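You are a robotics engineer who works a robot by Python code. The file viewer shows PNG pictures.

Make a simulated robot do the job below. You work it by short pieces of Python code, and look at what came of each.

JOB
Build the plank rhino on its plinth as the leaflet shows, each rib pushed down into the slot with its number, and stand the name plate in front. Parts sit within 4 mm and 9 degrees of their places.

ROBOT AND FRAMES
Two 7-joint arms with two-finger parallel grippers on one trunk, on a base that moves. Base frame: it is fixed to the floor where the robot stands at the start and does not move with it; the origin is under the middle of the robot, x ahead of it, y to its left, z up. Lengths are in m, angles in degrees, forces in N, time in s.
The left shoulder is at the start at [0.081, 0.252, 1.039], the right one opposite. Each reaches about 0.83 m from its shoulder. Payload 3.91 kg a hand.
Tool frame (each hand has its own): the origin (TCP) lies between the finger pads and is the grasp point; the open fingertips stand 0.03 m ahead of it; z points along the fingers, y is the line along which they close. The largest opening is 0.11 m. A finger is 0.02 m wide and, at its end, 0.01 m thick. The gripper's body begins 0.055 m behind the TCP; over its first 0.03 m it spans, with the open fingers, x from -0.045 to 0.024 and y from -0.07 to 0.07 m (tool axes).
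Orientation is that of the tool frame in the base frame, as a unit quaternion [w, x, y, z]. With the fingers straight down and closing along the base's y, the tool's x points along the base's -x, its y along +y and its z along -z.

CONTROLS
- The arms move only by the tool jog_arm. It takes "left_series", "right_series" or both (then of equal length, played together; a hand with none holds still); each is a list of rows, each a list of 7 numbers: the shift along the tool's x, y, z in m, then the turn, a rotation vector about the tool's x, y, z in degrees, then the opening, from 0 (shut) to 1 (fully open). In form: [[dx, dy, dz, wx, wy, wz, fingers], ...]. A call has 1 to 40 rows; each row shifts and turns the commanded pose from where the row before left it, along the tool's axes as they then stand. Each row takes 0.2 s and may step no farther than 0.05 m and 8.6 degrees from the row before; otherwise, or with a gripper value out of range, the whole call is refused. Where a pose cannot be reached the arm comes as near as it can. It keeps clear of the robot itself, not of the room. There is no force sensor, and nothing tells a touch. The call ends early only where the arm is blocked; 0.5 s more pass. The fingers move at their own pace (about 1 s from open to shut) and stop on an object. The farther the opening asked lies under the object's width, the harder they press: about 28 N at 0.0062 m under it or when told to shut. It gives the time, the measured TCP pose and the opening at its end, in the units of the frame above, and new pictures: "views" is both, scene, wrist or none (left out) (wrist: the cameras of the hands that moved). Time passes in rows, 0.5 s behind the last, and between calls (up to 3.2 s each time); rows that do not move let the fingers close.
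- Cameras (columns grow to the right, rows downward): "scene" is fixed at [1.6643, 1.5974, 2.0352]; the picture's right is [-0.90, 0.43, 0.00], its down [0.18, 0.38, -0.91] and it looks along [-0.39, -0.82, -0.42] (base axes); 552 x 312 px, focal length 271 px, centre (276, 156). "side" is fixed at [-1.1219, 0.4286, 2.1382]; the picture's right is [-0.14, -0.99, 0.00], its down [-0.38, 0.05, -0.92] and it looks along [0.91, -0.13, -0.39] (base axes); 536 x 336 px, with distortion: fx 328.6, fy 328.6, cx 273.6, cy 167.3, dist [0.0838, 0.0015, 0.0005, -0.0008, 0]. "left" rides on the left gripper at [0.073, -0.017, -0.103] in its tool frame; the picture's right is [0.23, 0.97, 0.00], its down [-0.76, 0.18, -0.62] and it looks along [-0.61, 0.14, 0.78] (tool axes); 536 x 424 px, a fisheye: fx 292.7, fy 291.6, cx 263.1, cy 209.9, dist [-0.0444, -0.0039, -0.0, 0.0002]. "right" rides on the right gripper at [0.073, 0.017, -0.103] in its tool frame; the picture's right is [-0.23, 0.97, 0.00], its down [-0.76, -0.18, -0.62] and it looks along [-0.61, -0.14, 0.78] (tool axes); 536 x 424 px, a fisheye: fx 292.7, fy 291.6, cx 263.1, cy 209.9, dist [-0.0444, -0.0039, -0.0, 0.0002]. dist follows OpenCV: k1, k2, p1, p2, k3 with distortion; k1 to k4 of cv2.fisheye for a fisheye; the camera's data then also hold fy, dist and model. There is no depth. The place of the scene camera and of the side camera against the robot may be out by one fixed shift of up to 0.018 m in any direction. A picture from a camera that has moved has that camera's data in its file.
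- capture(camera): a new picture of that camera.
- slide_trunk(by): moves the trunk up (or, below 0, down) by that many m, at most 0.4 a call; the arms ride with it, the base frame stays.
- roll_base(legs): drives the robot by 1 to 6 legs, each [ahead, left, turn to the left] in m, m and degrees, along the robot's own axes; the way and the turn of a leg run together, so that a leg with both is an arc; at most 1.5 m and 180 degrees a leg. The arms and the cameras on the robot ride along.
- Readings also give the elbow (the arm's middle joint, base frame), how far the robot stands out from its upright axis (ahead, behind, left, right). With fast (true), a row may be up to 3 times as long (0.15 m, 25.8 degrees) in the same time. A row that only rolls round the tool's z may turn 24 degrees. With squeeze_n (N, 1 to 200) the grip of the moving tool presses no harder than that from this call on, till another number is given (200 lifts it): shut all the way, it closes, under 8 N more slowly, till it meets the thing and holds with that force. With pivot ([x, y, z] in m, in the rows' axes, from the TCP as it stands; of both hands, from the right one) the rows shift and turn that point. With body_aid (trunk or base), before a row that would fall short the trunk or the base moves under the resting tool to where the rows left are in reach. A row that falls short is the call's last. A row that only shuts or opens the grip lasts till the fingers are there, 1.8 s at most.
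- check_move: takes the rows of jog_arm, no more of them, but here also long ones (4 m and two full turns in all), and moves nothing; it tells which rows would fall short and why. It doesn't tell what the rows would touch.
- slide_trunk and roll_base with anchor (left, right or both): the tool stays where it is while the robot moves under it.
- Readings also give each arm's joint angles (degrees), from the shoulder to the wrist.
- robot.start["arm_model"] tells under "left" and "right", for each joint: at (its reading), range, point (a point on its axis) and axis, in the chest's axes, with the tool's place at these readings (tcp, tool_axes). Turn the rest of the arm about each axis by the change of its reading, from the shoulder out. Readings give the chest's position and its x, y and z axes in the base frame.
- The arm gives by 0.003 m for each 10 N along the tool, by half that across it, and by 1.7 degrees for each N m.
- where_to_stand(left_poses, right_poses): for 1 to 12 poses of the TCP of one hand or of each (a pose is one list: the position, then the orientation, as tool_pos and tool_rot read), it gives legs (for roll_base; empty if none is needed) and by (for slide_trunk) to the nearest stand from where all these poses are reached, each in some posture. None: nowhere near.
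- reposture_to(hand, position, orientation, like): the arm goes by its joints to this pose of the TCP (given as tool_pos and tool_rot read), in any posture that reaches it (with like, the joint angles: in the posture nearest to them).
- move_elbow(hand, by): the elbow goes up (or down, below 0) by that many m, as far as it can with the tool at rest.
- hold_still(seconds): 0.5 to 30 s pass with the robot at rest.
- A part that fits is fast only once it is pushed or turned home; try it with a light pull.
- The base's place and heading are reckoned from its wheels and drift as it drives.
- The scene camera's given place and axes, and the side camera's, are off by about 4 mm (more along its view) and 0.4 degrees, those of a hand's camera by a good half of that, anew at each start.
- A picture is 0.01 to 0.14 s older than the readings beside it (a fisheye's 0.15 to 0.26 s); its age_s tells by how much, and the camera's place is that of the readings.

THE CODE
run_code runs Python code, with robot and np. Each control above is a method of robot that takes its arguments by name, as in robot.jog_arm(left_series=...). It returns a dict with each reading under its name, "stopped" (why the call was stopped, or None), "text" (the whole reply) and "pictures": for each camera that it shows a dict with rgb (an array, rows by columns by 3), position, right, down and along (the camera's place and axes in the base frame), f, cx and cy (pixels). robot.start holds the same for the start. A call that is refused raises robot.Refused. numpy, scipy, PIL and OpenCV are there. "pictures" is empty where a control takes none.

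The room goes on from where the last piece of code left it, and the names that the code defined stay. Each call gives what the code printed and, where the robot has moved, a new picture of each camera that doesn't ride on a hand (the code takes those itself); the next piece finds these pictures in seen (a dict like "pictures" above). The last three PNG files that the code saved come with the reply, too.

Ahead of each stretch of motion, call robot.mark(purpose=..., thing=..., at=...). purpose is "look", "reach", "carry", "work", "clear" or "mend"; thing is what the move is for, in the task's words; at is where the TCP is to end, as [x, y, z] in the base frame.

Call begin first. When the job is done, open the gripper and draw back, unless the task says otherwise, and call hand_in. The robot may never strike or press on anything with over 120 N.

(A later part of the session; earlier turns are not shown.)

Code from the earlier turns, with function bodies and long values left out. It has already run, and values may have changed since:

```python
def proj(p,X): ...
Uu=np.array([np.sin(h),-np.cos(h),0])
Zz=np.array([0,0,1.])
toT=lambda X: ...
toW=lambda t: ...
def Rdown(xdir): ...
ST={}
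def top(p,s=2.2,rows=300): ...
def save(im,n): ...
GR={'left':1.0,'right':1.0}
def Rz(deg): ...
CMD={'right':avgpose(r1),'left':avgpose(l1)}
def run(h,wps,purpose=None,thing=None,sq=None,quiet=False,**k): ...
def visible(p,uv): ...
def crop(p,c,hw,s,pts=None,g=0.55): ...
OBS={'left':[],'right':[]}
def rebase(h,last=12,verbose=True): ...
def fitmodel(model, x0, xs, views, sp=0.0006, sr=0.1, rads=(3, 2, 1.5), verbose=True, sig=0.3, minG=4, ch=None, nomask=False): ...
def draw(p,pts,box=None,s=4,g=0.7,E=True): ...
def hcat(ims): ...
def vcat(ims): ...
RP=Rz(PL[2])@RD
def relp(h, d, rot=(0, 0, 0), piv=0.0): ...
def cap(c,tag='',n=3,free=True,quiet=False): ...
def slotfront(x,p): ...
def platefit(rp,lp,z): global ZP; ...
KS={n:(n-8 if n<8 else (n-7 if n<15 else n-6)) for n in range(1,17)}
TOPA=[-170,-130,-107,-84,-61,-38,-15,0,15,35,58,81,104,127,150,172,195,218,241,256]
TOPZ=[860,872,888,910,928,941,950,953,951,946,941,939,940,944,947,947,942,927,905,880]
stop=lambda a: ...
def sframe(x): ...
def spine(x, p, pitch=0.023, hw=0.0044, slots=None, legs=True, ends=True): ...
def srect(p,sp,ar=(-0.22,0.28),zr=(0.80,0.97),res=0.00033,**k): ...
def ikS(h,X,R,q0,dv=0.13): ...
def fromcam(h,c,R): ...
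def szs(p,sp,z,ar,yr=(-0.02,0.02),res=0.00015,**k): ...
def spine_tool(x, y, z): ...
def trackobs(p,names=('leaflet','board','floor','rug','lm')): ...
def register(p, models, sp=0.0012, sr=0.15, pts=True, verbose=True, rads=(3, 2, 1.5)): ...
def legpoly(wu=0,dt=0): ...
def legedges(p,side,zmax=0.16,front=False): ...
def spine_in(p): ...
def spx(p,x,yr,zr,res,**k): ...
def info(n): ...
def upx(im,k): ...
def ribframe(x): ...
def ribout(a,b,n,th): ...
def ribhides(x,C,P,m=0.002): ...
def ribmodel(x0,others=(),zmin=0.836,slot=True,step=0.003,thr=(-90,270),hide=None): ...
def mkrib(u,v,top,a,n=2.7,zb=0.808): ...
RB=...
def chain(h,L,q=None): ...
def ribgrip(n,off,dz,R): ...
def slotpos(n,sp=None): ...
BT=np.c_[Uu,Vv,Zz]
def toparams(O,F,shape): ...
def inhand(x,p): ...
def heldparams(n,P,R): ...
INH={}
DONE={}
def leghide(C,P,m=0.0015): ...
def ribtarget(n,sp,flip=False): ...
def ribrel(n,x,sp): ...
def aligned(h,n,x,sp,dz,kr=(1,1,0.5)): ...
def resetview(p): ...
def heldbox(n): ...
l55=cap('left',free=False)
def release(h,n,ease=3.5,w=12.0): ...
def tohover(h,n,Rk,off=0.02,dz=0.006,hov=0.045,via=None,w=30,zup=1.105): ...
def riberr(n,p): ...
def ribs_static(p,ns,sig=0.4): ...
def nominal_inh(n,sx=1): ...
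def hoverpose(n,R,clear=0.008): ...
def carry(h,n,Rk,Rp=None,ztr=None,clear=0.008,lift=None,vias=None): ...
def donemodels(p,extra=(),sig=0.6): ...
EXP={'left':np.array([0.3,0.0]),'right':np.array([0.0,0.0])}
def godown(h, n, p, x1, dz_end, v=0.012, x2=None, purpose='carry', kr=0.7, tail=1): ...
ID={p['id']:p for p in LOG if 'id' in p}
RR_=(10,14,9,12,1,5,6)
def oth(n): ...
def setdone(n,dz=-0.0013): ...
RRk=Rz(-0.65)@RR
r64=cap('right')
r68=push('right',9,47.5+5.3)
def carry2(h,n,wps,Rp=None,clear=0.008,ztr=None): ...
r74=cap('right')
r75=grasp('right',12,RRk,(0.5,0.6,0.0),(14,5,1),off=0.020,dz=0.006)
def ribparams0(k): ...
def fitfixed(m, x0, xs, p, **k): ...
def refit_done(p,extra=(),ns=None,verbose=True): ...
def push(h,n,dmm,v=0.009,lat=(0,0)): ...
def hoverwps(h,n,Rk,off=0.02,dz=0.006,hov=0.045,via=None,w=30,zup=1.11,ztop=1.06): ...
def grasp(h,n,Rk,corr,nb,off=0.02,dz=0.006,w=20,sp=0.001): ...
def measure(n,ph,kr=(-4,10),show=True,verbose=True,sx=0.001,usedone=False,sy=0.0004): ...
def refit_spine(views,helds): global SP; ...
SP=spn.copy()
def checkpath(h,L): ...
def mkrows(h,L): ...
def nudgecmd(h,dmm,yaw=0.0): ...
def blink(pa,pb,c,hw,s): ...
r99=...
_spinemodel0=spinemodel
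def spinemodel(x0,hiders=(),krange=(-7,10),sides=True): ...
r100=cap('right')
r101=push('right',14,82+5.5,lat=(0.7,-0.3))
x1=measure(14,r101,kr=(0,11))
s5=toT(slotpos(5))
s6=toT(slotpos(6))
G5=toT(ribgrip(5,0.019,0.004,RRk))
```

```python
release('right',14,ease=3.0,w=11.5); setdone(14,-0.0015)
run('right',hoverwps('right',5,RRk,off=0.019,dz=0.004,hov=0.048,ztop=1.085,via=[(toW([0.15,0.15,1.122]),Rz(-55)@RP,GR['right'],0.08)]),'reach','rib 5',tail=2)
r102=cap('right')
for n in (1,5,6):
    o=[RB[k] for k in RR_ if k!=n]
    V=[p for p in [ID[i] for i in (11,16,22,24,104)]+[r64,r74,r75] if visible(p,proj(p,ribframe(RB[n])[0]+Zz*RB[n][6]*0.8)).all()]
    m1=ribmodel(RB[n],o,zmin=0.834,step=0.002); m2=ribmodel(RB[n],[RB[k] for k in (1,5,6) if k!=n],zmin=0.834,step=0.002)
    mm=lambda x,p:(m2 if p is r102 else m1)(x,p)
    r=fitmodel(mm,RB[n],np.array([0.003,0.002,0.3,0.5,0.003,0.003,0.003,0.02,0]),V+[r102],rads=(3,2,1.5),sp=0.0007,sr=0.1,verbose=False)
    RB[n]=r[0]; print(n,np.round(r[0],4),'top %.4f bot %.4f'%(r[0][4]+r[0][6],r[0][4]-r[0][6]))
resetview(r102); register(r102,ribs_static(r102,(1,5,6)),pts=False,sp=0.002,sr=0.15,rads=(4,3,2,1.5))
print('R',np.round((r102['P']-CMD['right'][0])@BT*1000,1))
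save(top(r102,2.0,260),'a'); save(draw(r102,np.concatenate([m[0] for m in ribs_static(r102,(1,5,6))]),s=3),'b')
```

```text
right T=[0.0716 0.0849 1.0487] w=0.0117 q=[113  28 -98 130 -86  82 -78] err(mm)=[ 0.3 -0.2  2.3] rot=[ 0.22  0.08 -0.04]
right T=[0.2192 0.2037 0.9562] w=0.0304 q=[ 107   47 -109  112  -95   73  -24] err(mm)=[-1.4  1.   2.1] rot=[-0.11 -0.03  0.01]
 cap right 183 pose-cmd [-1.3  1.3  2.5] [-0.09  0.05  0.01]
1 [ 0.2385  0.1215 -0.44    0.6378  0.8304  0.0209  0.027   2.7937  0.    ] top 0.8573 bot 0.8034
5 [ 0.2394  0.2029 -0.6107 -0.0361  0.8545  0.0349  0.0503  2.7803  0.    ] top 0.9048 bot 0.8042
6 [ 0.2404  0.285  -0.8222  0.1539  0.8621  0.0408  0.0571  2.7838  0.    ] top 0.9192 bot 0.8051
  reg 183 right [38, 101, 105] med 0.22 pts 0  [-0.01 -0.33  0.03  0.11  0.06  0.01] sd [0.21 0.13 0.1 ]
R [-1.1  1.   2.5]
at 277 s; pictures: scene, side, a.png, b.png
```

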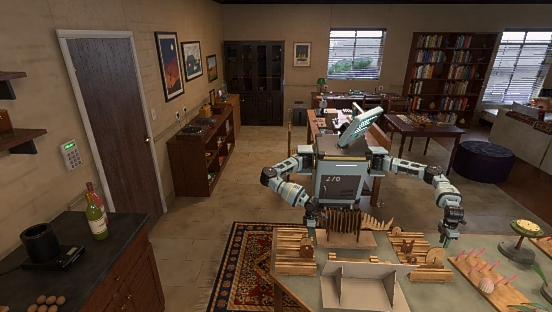

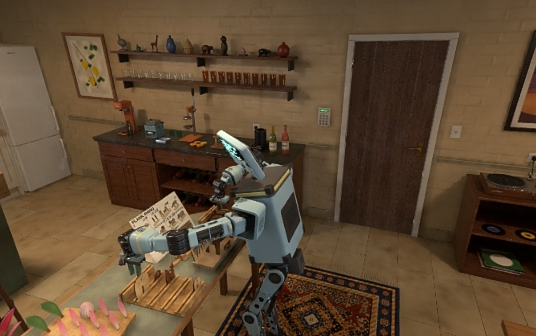

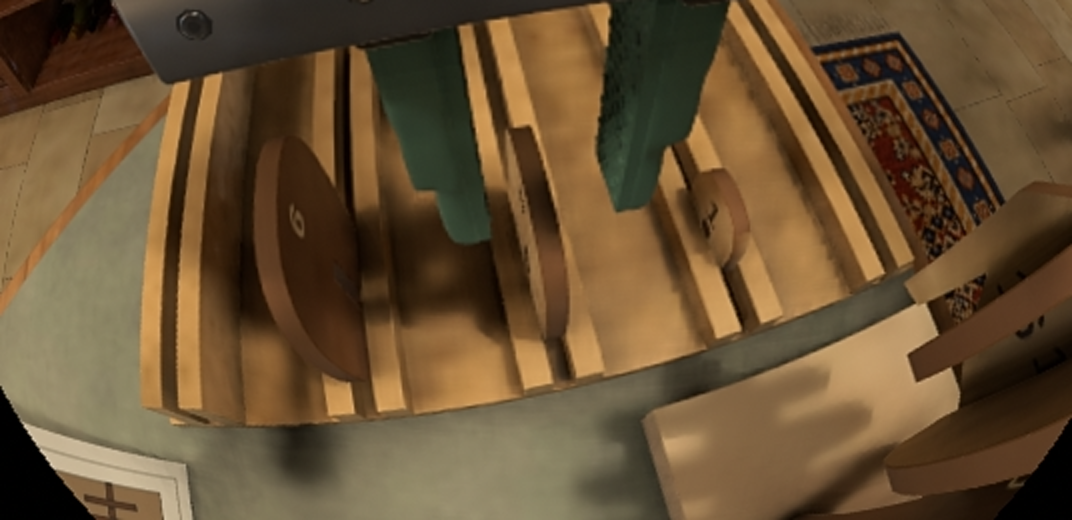

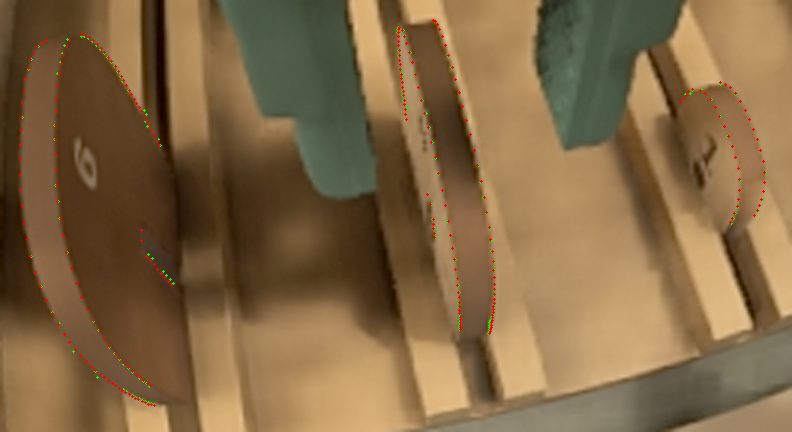

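```python
r103=grasp('right',5,RRk,(-1.1,0.8,1.5),(6,1),off=0.019,dz=0.004)
P=CMD['right'][0]
r104=carry2('right',5,[(np.r_[P[:2],1.15],RRk,0.0,0.06),(toW([0.12,0.15,1.18]),Rz(45)@RRk,0.0,0.07),(toW([-0.03,0.095,1.18]),Rz(88)@RRk,0.0,0.07)],clear=0.008,ztr=1.174)
x1=measure(5,r104,kr=(-7,4))
m=ribmodel(x1,(),zmin=0,slot=False,step=0.002)
save(crop(r104,(262,125),50,9,pts=np.r_[proj(r104,m(x1,r104)[0]),proj(r104,spinemodel(SP,[x1],krange=(-7,0))(SP,r104)[0])]),'c')
```

```text
right T=[0.2198 0.2022 0.9058] w=0.0070 q=[ 102   46 -112  110 -100   68  -23] err(mm)=[-1.7 -0.1  2.1] rot=[0.22 0.06 0.04]
 cap right 184 pose-cmd [-1.9  0.3  2.5] [0.26 0.06 0.01]
  reg 184 right [87, 35] med 0.19 pts 0  [-0.17  0.31 -0.56 -0.   -0.    0.02] sd [0.16 0.12 0.19]
P [0.2193 0.2028 0.9057] plan [0.2204 0.2031 0.9052]
  view 184 right 49 / 152 med 0.14 [-0.  0. -0. -0.  0.  0.]
shift [ 0.0004 -0.0002 -0.0178  0.3418  0.0001] INH [-20.6  -0.1  51.2] [-0.05 -0.06  0.02]
right T=[-0.1599  0.0865  1.1271] w=0.0070 q=[121 -12 -90  89 -74  87 -79] err(mm)=[ 0.3 -1.7  2.9] rot=[0.18 0.29 0.32]
 cap right 185 pose-cmd [ 0.5 -1.7  3.2] [0.13 0.28 0.33]
  reg 185 right [156, 73] med 0.31 pts 0  [ 0.41 -0.41  1.07  0.12  0.04 -0.29] sd [0.27 0.19 0.23]
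in hand [-20.8  -0.4  51.2] [ 0.    0.   -0.06] sd x 0.14
hand cam REL [  0.38  -1.31 113.38] [0.17 0.37 0.2 ] err (array([ 0.7, -1.6,  4.3]), array([0.22, 0.37, 0.04]))
at 284 s; pictures: scene, side, b.png, a.png, c.png
```

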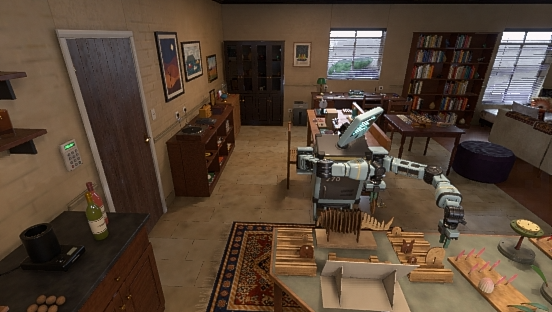

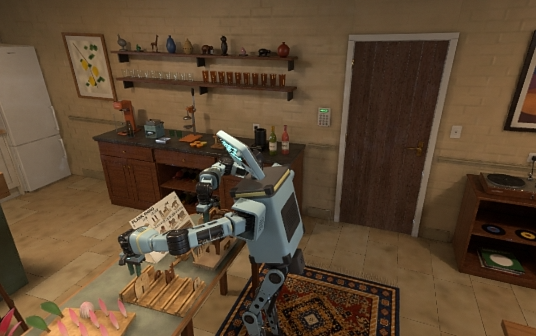

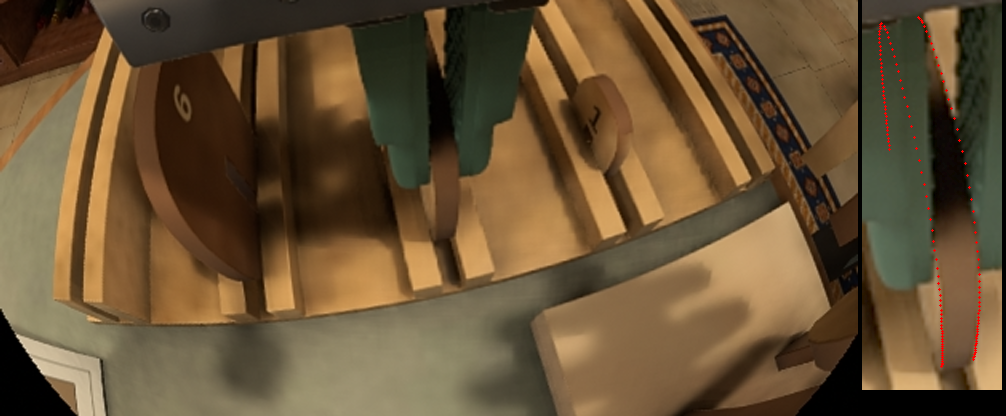

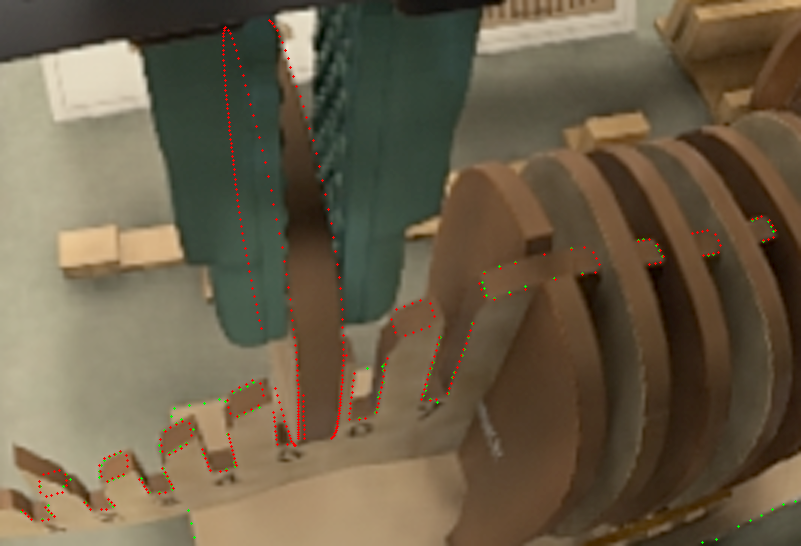

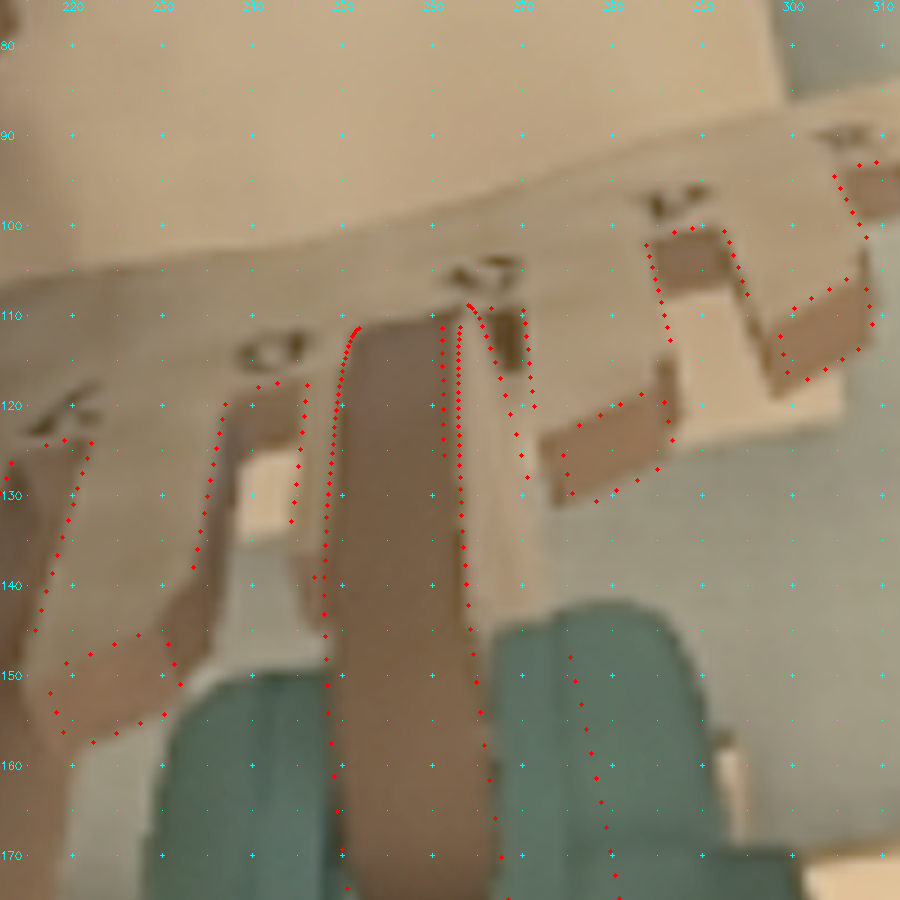

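```python
EXP['right']=np.array([-0.3,-0.9])
godown('right',5,r104,x1,0.057,v=0.010)
r105=cap('right'); x1=measure(5,r105,kr=(-7,4))
m=ribmodel(x1,(),zmin=0,slot=False,step=0.002)
save(crop(r105,(262,135),50,9,pts=np.r_[proj(r105,m(x1,r105)[0]),proj(r105,spinemodel(SP,[x1],krange=(-7,0))(SP,r105)[0])]),'c')
```

```text
corr [0.62 0.61] from dz 109.1
right T=[-0.1594  0.0869  1.0741] w=0.0070 q=[117 -13 -95  90 -77  82 -78] err(mm)=[ 0.4 -2.1  1.9] rot=[ 0.35 -0.02  0.31]
 cap right 186 pose-cmd [ 0.1 -1.9  2.8] [0.28 0.02 0.34]
  reg 186 right [128, 65] med 0.41 pts 0  [-0.19  0.39  0.97  0.12 -0.1   0.1 ] sd [0.2  0.13 0.15]
in hand [-21.1  -0.6  51.2] [0.29 0.   0.05] sd x 0.13
hand cam REL [ 0.05  0.04 60.9 ] [ 0.27 -0.55  0.4 ] err (array([-0.4, -1.2,  3.9]), array([ 0.44, -0.01,  0.44]))
at 286 s; pictures: scene, side, a.png, c.png
```

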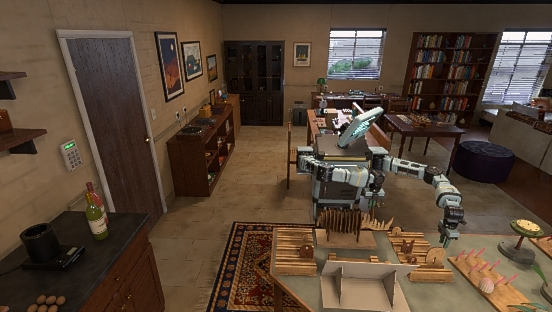

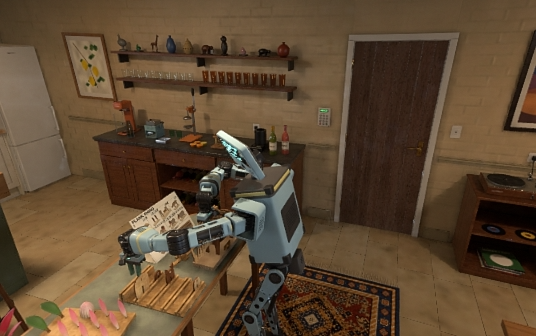

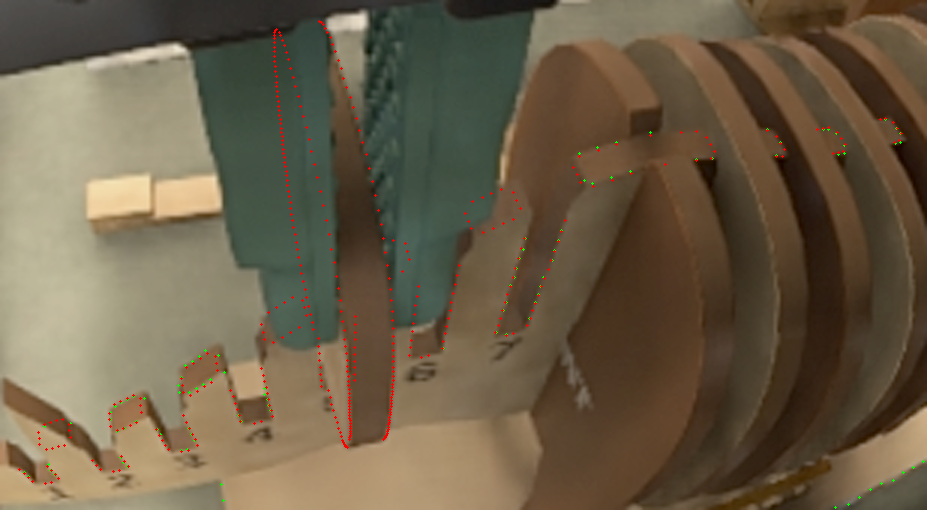

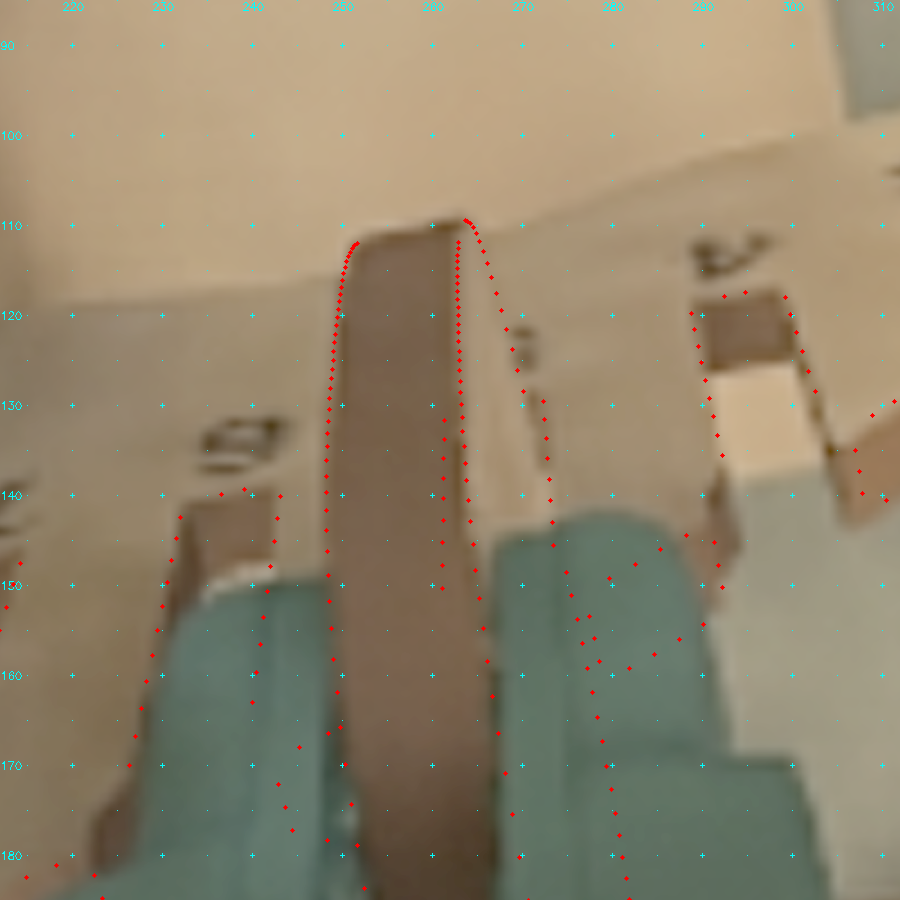

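```python
def rdz(h,n,p=None):
    z=ST[h+'_tool_pos'][2] if p is None else p['ap'][2]
    return round((z-INH[n][0][2]-slotpos(n)[2])*1000,1)
print(rdz('right',5,r105))
def lower(h,n,dmm,v=0.007,lat=(0,0),purpose='carry'):
    A,R=relp(h,(lat[0],lat[1],-dmm))[:2]; wp=[(A,R,0.0)]
    if np.any(lat): wp=[(relp(h,(lat[0],lat[1],-min(5,dmm/3)))[0],R,0.0,0.003)]+wp
    run(h,wp,purpose,'rib %d'%n,v=v,tail=1)
    p=cap(h,free=False); print('reading dz',rdz(h,n),rdz(h,n,p)); return p
r106=lower('right',5,21.5,lat=(0.5,0))
x1=measure(5,r106,kr=(-7,4))
```

```text
59.8
right T=[-0.1611  0.0866  1.0528] w=0.0070 q=[115 -13 -97  90 -79  80 -78] err(mm)=[-1.8 -2.3  2.1] rot=[ 0.35 -0.02  0.31]
 cap right 187 pose-cmd [-1.2 -2.2  2.1] [0.3  0.02 0.35]
reading dz 37.6 37.6
  reg 187 right [100, 69] med 0.40 pts 0  [ 0.91  0.51  1.21  0.23 -0.01 -0.01] sd [0.19 0.12 0.19]
in hand [-21.   -0.4  51.1] [ 0.06 -0.   -0.03] sd x 0.13
hand cam REL [ 0.01  0.25 38.98] [ 0.34 -0.19  0.39] err (array([-0.9, -0.8,  3.5]), array([0.51, 0.12, 0.34]))
at 288 s; pictures: scene, side, a.png
```

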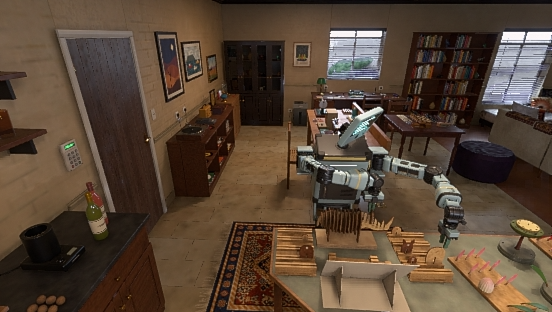

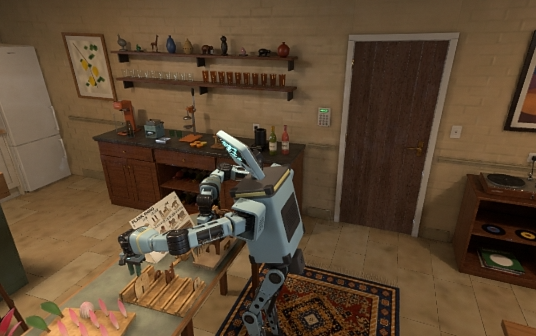

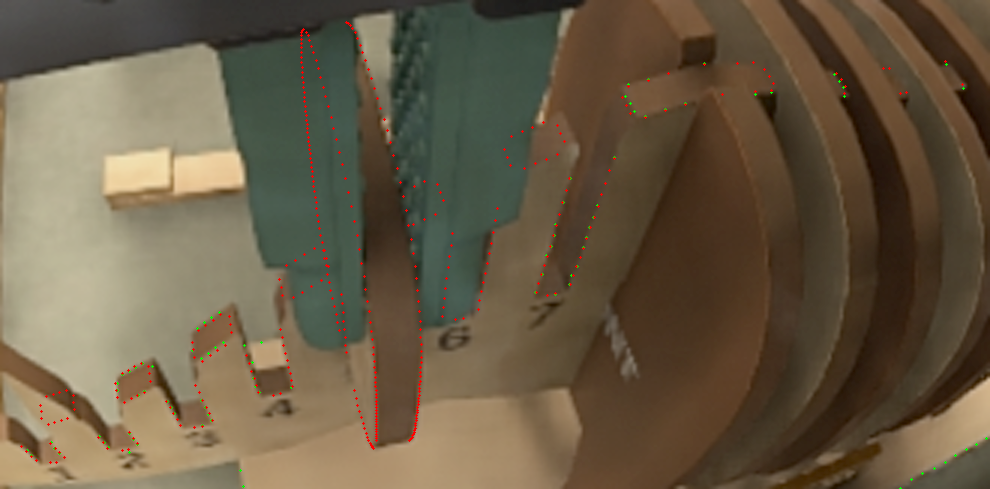

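```python
r107=lower('right',5,41.0,lat=(-0.3,0),purpose='work')
x1=measure(5,r107,kr=(-7,4))
```

```text
right T=[-0.1592  0.0866  1.0133] w=0.0070 q=[ 112  -14 -101   90  -83   77  -77] err(mm)=[ 0.5 -2.4  3.6] rot=[0.47 0.18 0.4 ]
 cap right 188 pose-cmd [ 0.9 -2.2  4. ] [0.46 0.17 0.34]
reading dz -1.9 -1.4
  reg 188 right [76, 67] med 0.56 pts 0  [-0.24  1.38  0.62  0.21  0.05  0.04] sd [0.13 0.09 0.22]
in hand [-20.9  -0.4  51. ] [0.2  0.   0.16] sd x 0.13
hand cam REL [ 0.18  0.41 -0.53] [ 0.45 -0.13  0.24] err (array([-0.4, -0.6,  4.9]), array([0.62, 0.32, 0.39]))
at 290 s; pictures: scene, side, a.png
```

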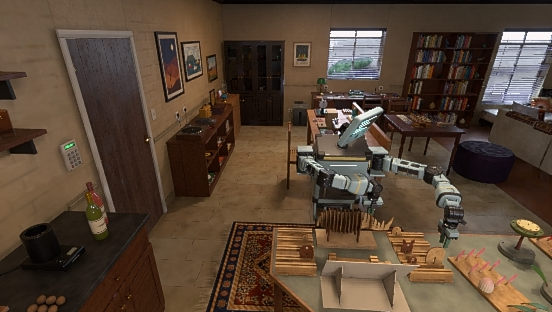

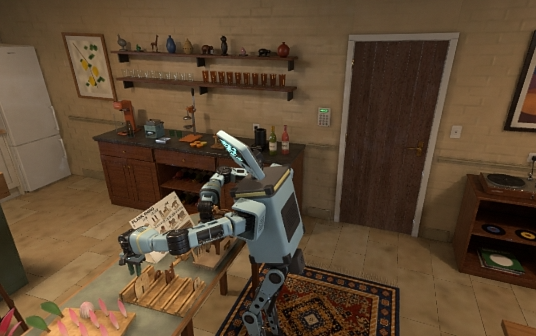

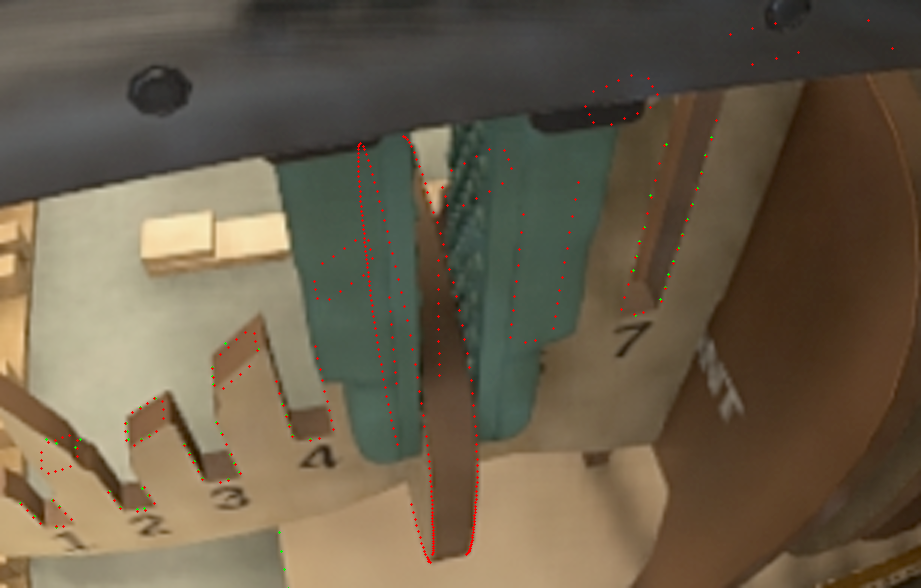

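```python
release('right',5,ease=1.7,w=12.0); setdone(5,-0.001)
run('right',hoverwps('right',6,RRk,off=0.019,dz=0.004,hov=0.046,ztop=1.06,via=[(toW([0.03,0.18,1.125]),Rz(-50)@RP,GR['right'],0.12)]),'reach','rib 6',tail=2)
r108=cap('right')
register(r108,ribs_static(r108,(1,6)),pts=False,sp=0.002,sr=0.15,rads=(4,3,2,1.5))
print('R',np.round((r108['P']-CMD['right'][0])@BT*1000,1))
save(top(r108,2.0,260),'a')
```

```text
right T=[-0.1605  0.0873  1.0125] w=0.0123 q=[ 111  -14 -101   90  -82   77  -78] err(mm)=[-0.8 -1.6  1.1] rot=[0.   0.06 0.4 ]
right T=[0.2228 0.2863 0.9715] w=0.0303 q=[ 110   39 -111   93  -86   73  -37] err(mm)=[1.4 1.  4.8] rot=[0.06 0.25 0.26]
 cap right 189 pose-cmd [1.6 0.4 4.5] [0.09 0.2  0.25]
  reg 189 right [37, 92] med 0.15 pts 0  [-0.34  0.48 -0.29 -0.01  0.04 -0.13] sd [0.32 0.18 0.3 ]
R [1.1 0.7 4.2]
at 295 s; pictures: scene, side, a.png
```

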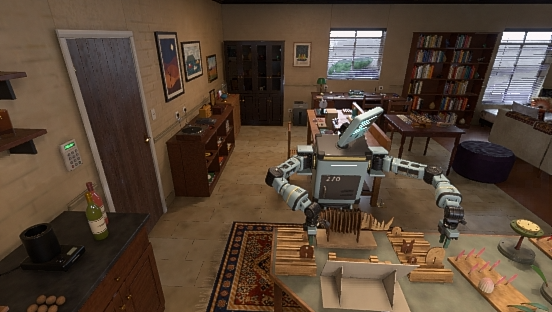

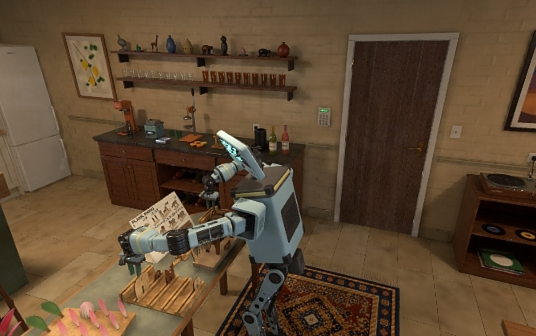

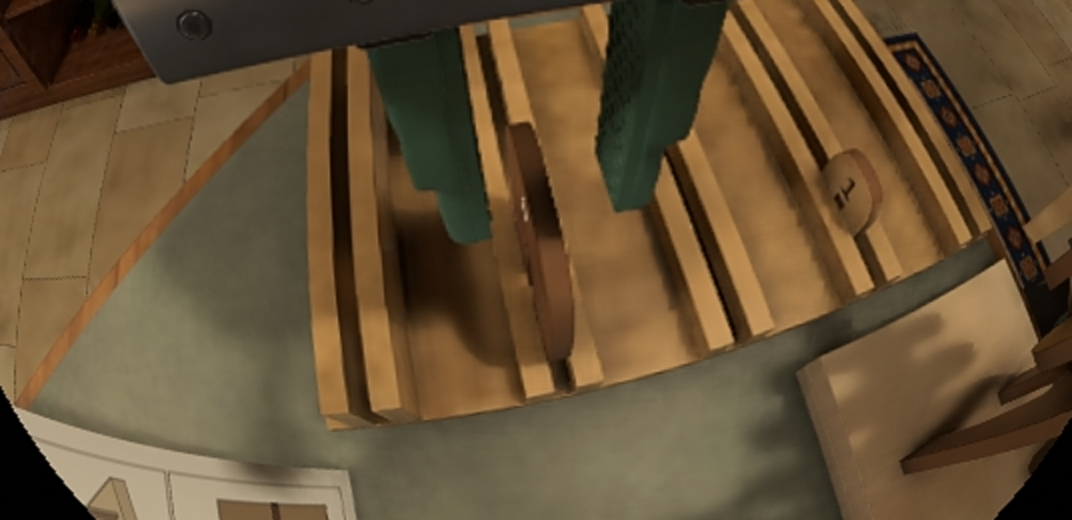

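```python
print(len(OBS['right'])); rebase('right',last=6)
c=(r108['P']-CMD['right'][0])@BT*1000; print(c.round(1))
r109=grasp('right',6,RRk,tuple(c*0.4),(1,),off=0.019,dz=0.004)
P=CMD['right'][0]
r110=carry2('right',6,[(np.r_[P[:2],1.09],RRk,0.0,0.06),(toW([0.14,0.225,1.175]),Rz(35)@RRk,0.0,0.07),(toW([-0.02,0.105,1.19]),Rz(85)@RRk,0.0,0.07)],clear=0.008,ztr=1.186)
x1=measure(6,r110,kr=(-7,4))
m=ribmodel(x1,(),zmin=0,slot=False,step=0.002)
save(crop(r110,(262,125),50,9,pts=np.r_[proj(r110,m(x1,r110)[0]),proj(r110,spinemodel(SP,[x1],krange=(-7,0))(SP,r110)[0])]),'c')
```

```text
7
rebase right [-0.41 -0.42  2.67] [ 0.12 -0.02  0.12] res 2.37
[1.7 0.6 1.4]
right T=[0.2208 0.2862 0.9197] w=0.0069 q=[ 106   37 -114   90  -89   67  -37] err(mm)=[ 0.1  1.2 -0.4] rot=[-0.14  0.08  0.26]
 cap right 190 pose-cmd [-0.1  1.2 -0.4] [-0.13  0.12  0.23]
  reg 190 right [32] med 0.11 pts 0  [ 0.05 -0.21  0.37 -0.01  0.    0.  ] sd [0.33 0.79 0.66]
P [0.2208 0.286  0.9201] plan [0.2214 0.2853 0.9207]
  view 190 right 53 / 178 med 0.20 [ 0. -0. -0. -0.  0.  0.]
shift [-0.0008  0.0007 -0.056   0.2271  0.0002] INH [-18.9  -0.   57.7] [-0.52 -0.11  0.46]
right T=[-0.1367  0.0884  1.1515] w=0.0069 q=[125  -8 -90  92 -69  86 -80] err(mm)=[ 0.5 -1.2  0.6] rot=[ 0.18  0.29 -0.19]
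 cap right 191 pose-cmd [-0.  -1.2  0.4] [ 0.14  0.31 -0.14]
  reg 191 right [149, 71] med 0.32 pts 0  [-1.38 -0.35  0.82  0.05  0.02  0.16] sd [0.28 0.21 0.24]
in hand [-19.5  -0.2  57.4] [-0.07 -0.    0.25] sd x 0.13
hand cam REL [ -1.88  -1.38 121.74] [ 0.13  0.42 -0.12] err (array([-1.4, -2. ,  1.3]), array([0.18, 0.35, 0.02]))
at 302 s; pictures: scene, side, b.png, a.png, c.png
```

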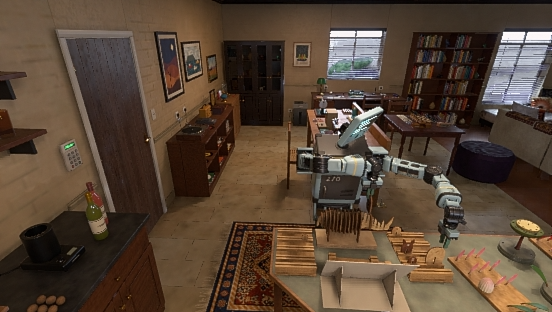

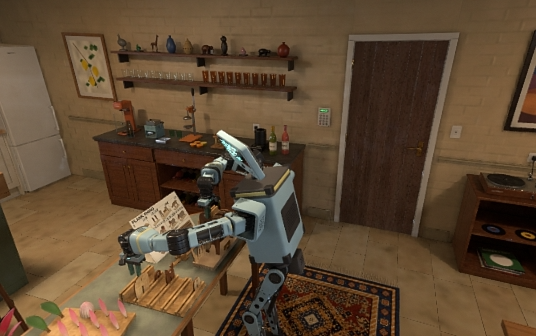

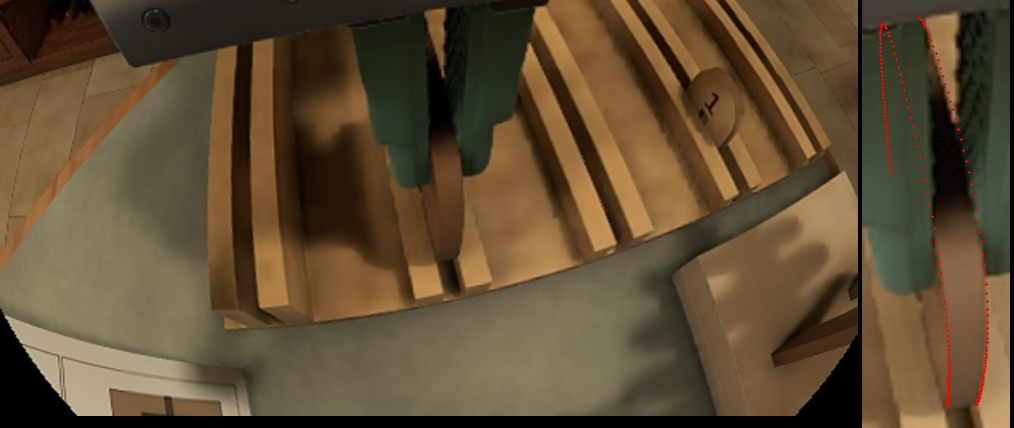

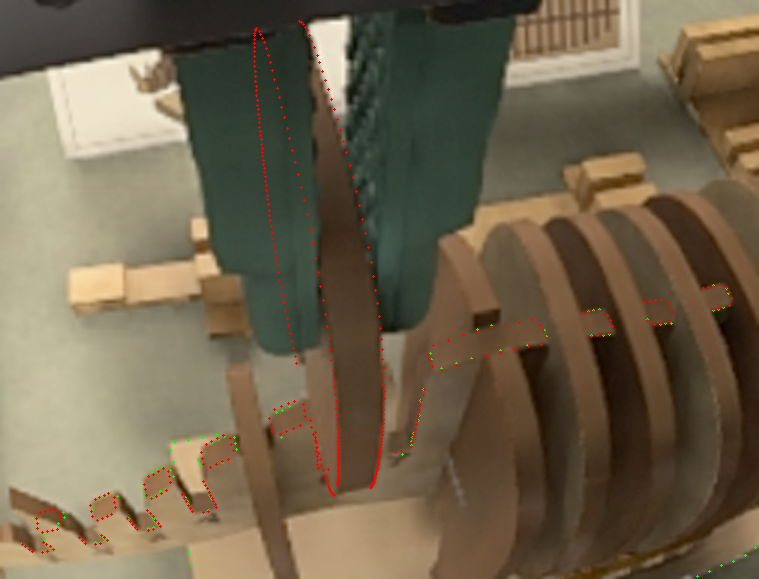

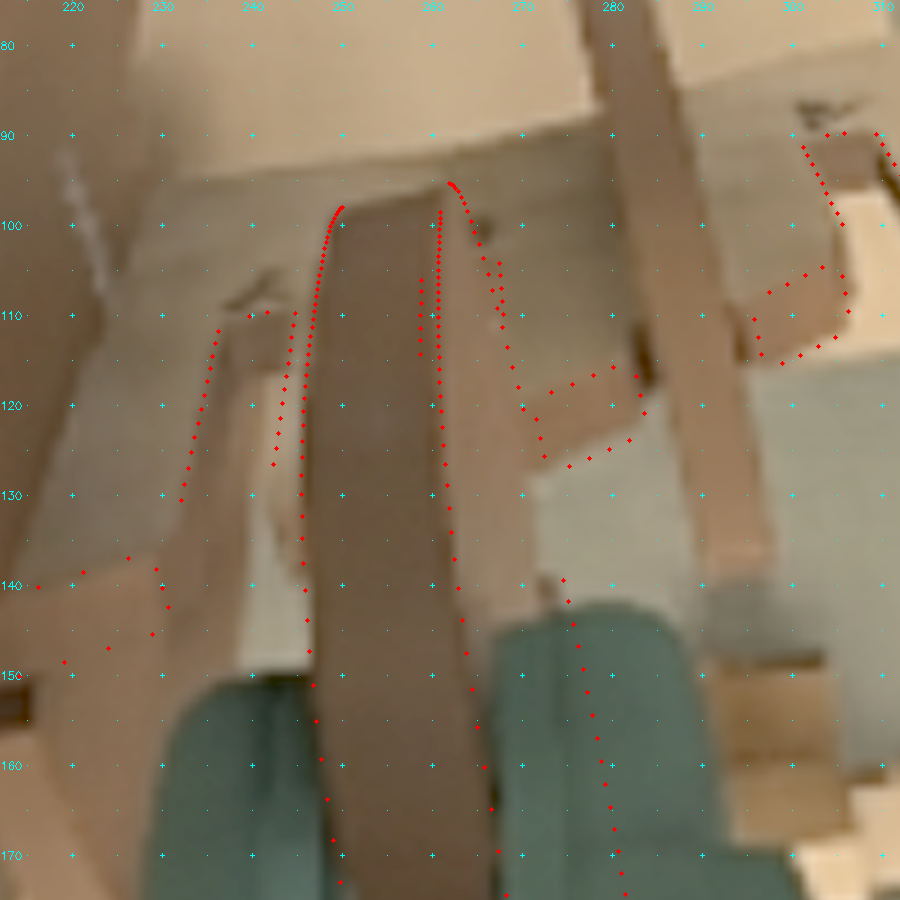

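```python
EXP['right']=np.array([-1.9,-1.4])
godown('right',6,r110,x1,0.063,v=0.010)
r111=cap('right'); x1=measure(6,r111,kr=(-7,4)); print(rdz('right',6,r111))
```

```text
corr [2.38 0.78] from dz 120.4
right T=[-0.1361  0.0894  1.0932] w=0.0069 q=[120  -8 -95  95 -75  81 -78] err(mm)=[-1.  -1.  -0.3] rot=[ 0.25  0.33 -0.09]
 cap right 192 pose-cmd [-0.8 -1.  -0.5] [ 0.21  0.35 -0.05]
  reg 192 right [120, 72] med 0.30 pts 0  [-0.32  0.98  3.27  0.03 -0.11 -0.01] sd [0.2  0.17 0.17]
in hand [-19.8  -0.3  57.5] [ 0.09 -0.    0.14] sd x 0.11
hand cam REL [ 0.26  1.78 65.73] [ 0.15 -0.12 -0.05] err (array([-1.8,  0. ,  2.8]), array([ 0.29,  0.26, -0.07]))
62.2
at 304 s; pictures: scene, side, a.png
```

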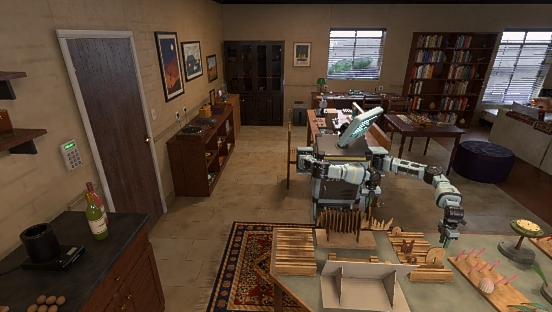

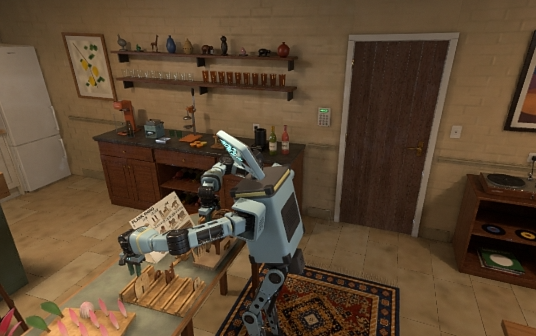

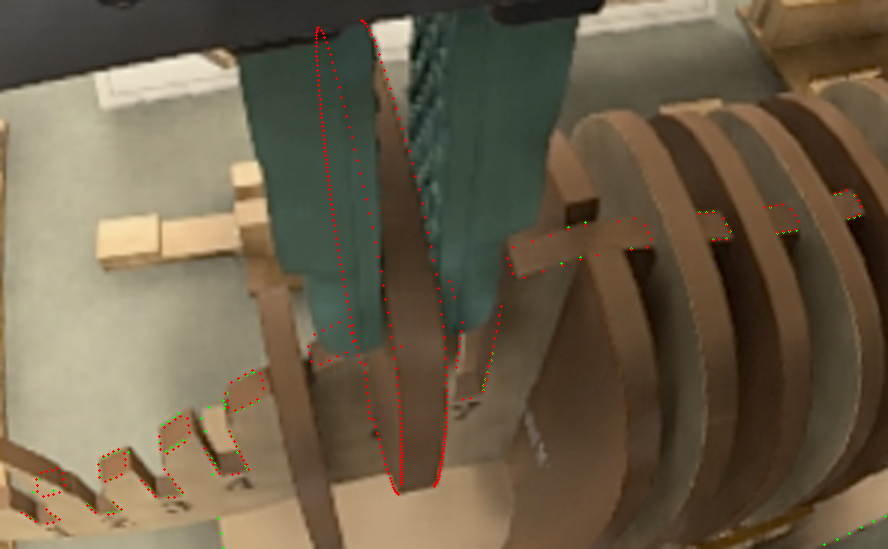

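```python
r112=lower('right',6,17.5,lat=(0.3,-1.3),v=0.005)
x1=measure(6,r112,kr=(-7,4))
```

```text
right T=[-0.1342  0.0888  1.0783] w=0.0069 q=[119  -9 -97  95 -76  80 -78] err(mm)=[ 0.6 -0.3  2.3] rot=[ 0.25  0.33 -0.09]
 cap right 193 pose-cmd [ 0.3 -0.3  1.9] [ 0.28  0.33 -0.1 ]
reading dz 47.6 47.1
  reg 193 right [111, 71] med 0.24 pts 0  [-1.67  0.36  0.13  0.05 -0.1   0.07] sd [0.18 0.16 0.15]
in hand [-19.9  -0.4  57.5] [ 0.04 -0.    0.21] sd x 0.11
hand cam REL [ 0.77  0.11 47.51] [ 0.23 -0.07 -0.09] err (array([-1.6, -0.4,  2.1]), array([ 0.38,  0.26, -0.03]))
at 305 s; pictures: scene, side, a.png
```

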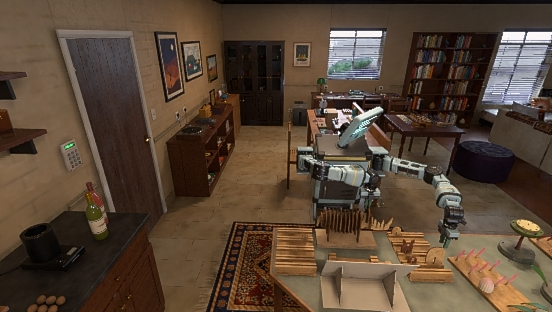

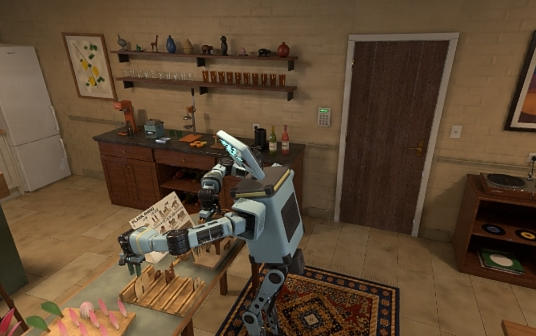

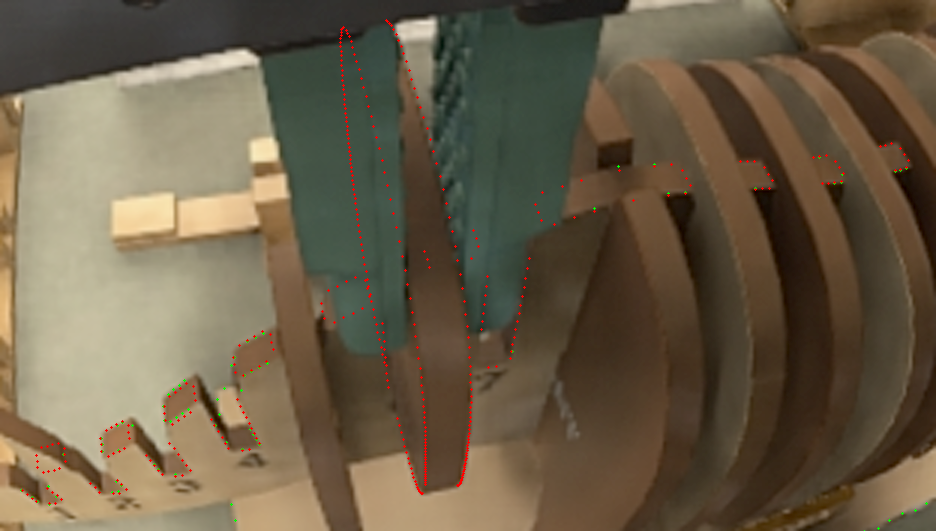

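```python
r113=lower('right',6,5.0,lat=(-1.0,0),v=0.003)
x1=measure(6,r113,kr=(-7,4))
```

```text
right T=[-0.1361  0.0882  1.0714] w=0.0069 q=[118  -9 -97  95 -77  80 -77] err(mm)=[-0.3 -0.9  0.4] rot=[ 0.23  0.08 -0.24]
 cap right 194 pose-cmd [-0.6 -0.8 -0.2] [ 0.24  0.13 -0.15]
reading dz 40.7 40.1
  reg 194 right [106, 70] med 0.30 pts 0  [-0.23  0.38  1.49  0.05 -0.06  0.02] sd [0.17 0.15 0.15]
in hand [-19.9  -0.4  57.6] [0.02 0.   0.16] sd x 0.11
hand cam REL [ 0.34  0.25 41.8 ] [ 0.17 -0.21 -0.14] err (array([-1. , -0.3,  1.4]), array([ 0.31,  0.1 , -0.13]))
at 306 s; pictures: scene, side, a.png
```

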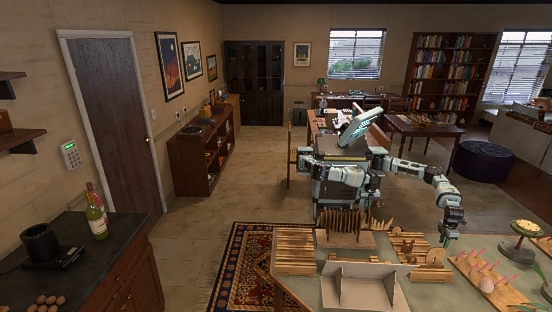

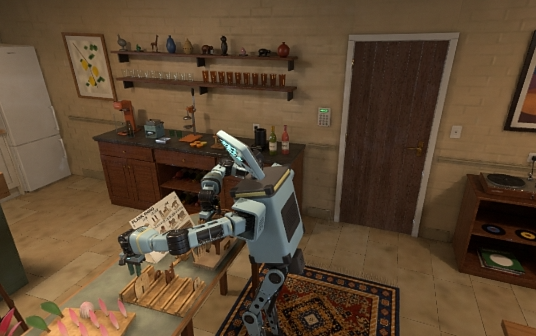

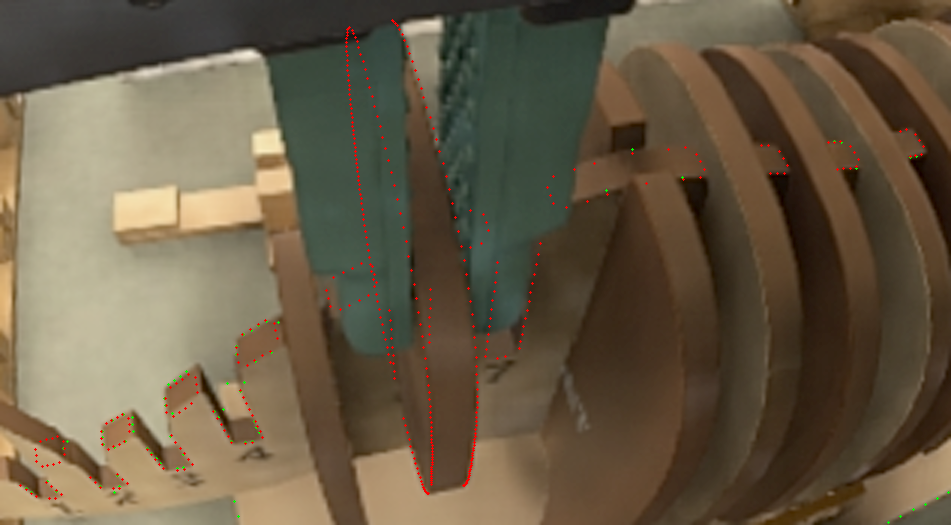

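```python
r114=lower('right',6,44.3,lat=(-0.2,0),purpose='work')
x1=measure(6,r114,kr=(-7,4))
print(toT(ribgrip(1,0.016,0.003,Rz(-0.5)@Rdown(Uu))), RB[1])
```

```text
right T=[-0.1354  0.0884  1.0285] w=0.0069 q=[ 116  -10 -102   96  -80   76  -76] err(mm)=[ 0.6 -0.8  1.8] rot=[ 0.6   0.26 -0.09]
 cap right 195 pose-cmd [ 0.1 -0.8  3. ] [ 0.62  0.28 -0.09]
reading dz -2.2 -1.0
  reg 195 right [80, 65] med 0.34 pts 0  [-0.55  0.16  0.76  0.13  0.05  0.08] sd [0.14 0.29 0.31]
in hand [-19.9  -0.5  57.6] [0.02 0.   0.3 ] sd x 0.12
hand cam REL [0.43 0.22 0.08] [ 0.56  0.08 -0.16] err (array([-0.8, -0.2,  4. ]), array([ 0.71,  0.39, -0.01]))
[0.2545 0.1213 0.8548] [ 0.2385  0.1215 -0.44    0.6378  0.8304  0.0209  0.027   2.7937  0.    ]
at 308 s; pictures: scene, side, a.png
```

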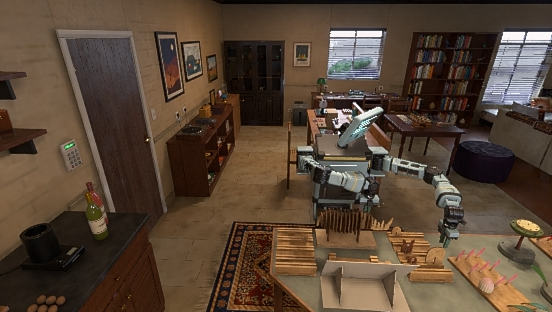

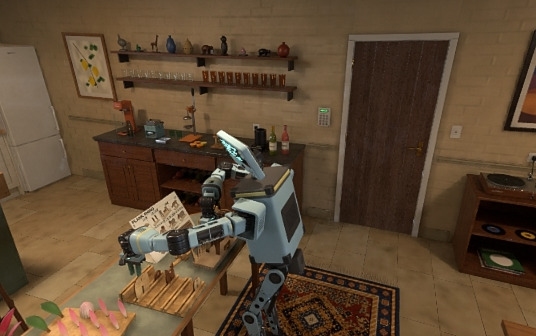

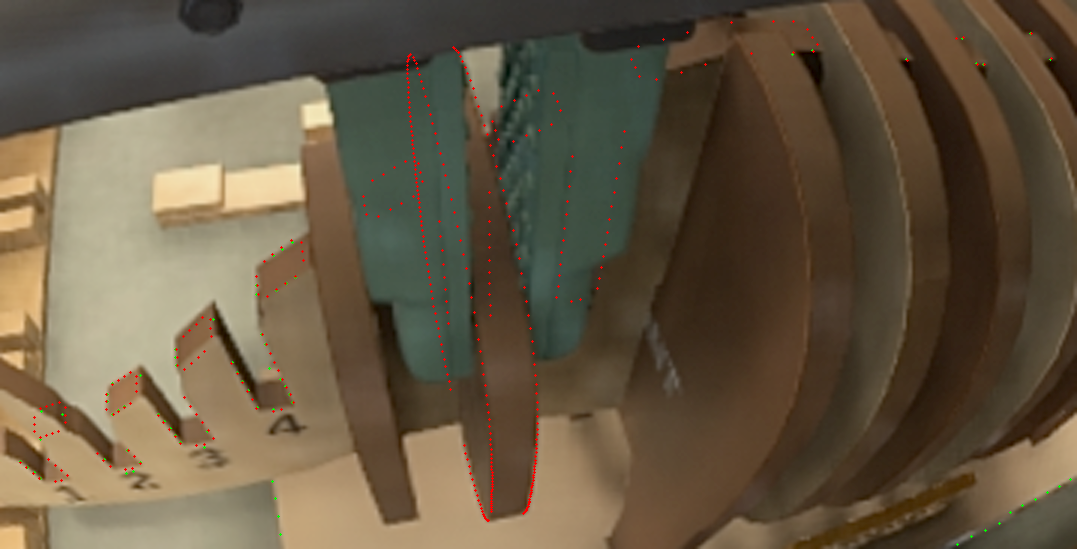

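```python
ims=[srect(p,SP,ar=(-0.225,-0.055),zr=(0.81,0.935),res=0.00025) for p in (r107,l55,r68)]
save(vcat([hcat(ims[:2]),ims[2]]),'a')
print(np.c_[TOPA,TOPZ][:22].T)
```

```text
[[-170 -130 -107  -84  -61  -38  -15    0   15   35   58   81  104  127  150  172  195  218  241  256]
 [ 860  872  888  910  928  941  950  953  951  946  941  939  940  944  947  947  942  927  905  880]]
at 308 s; pictures: a.png
```

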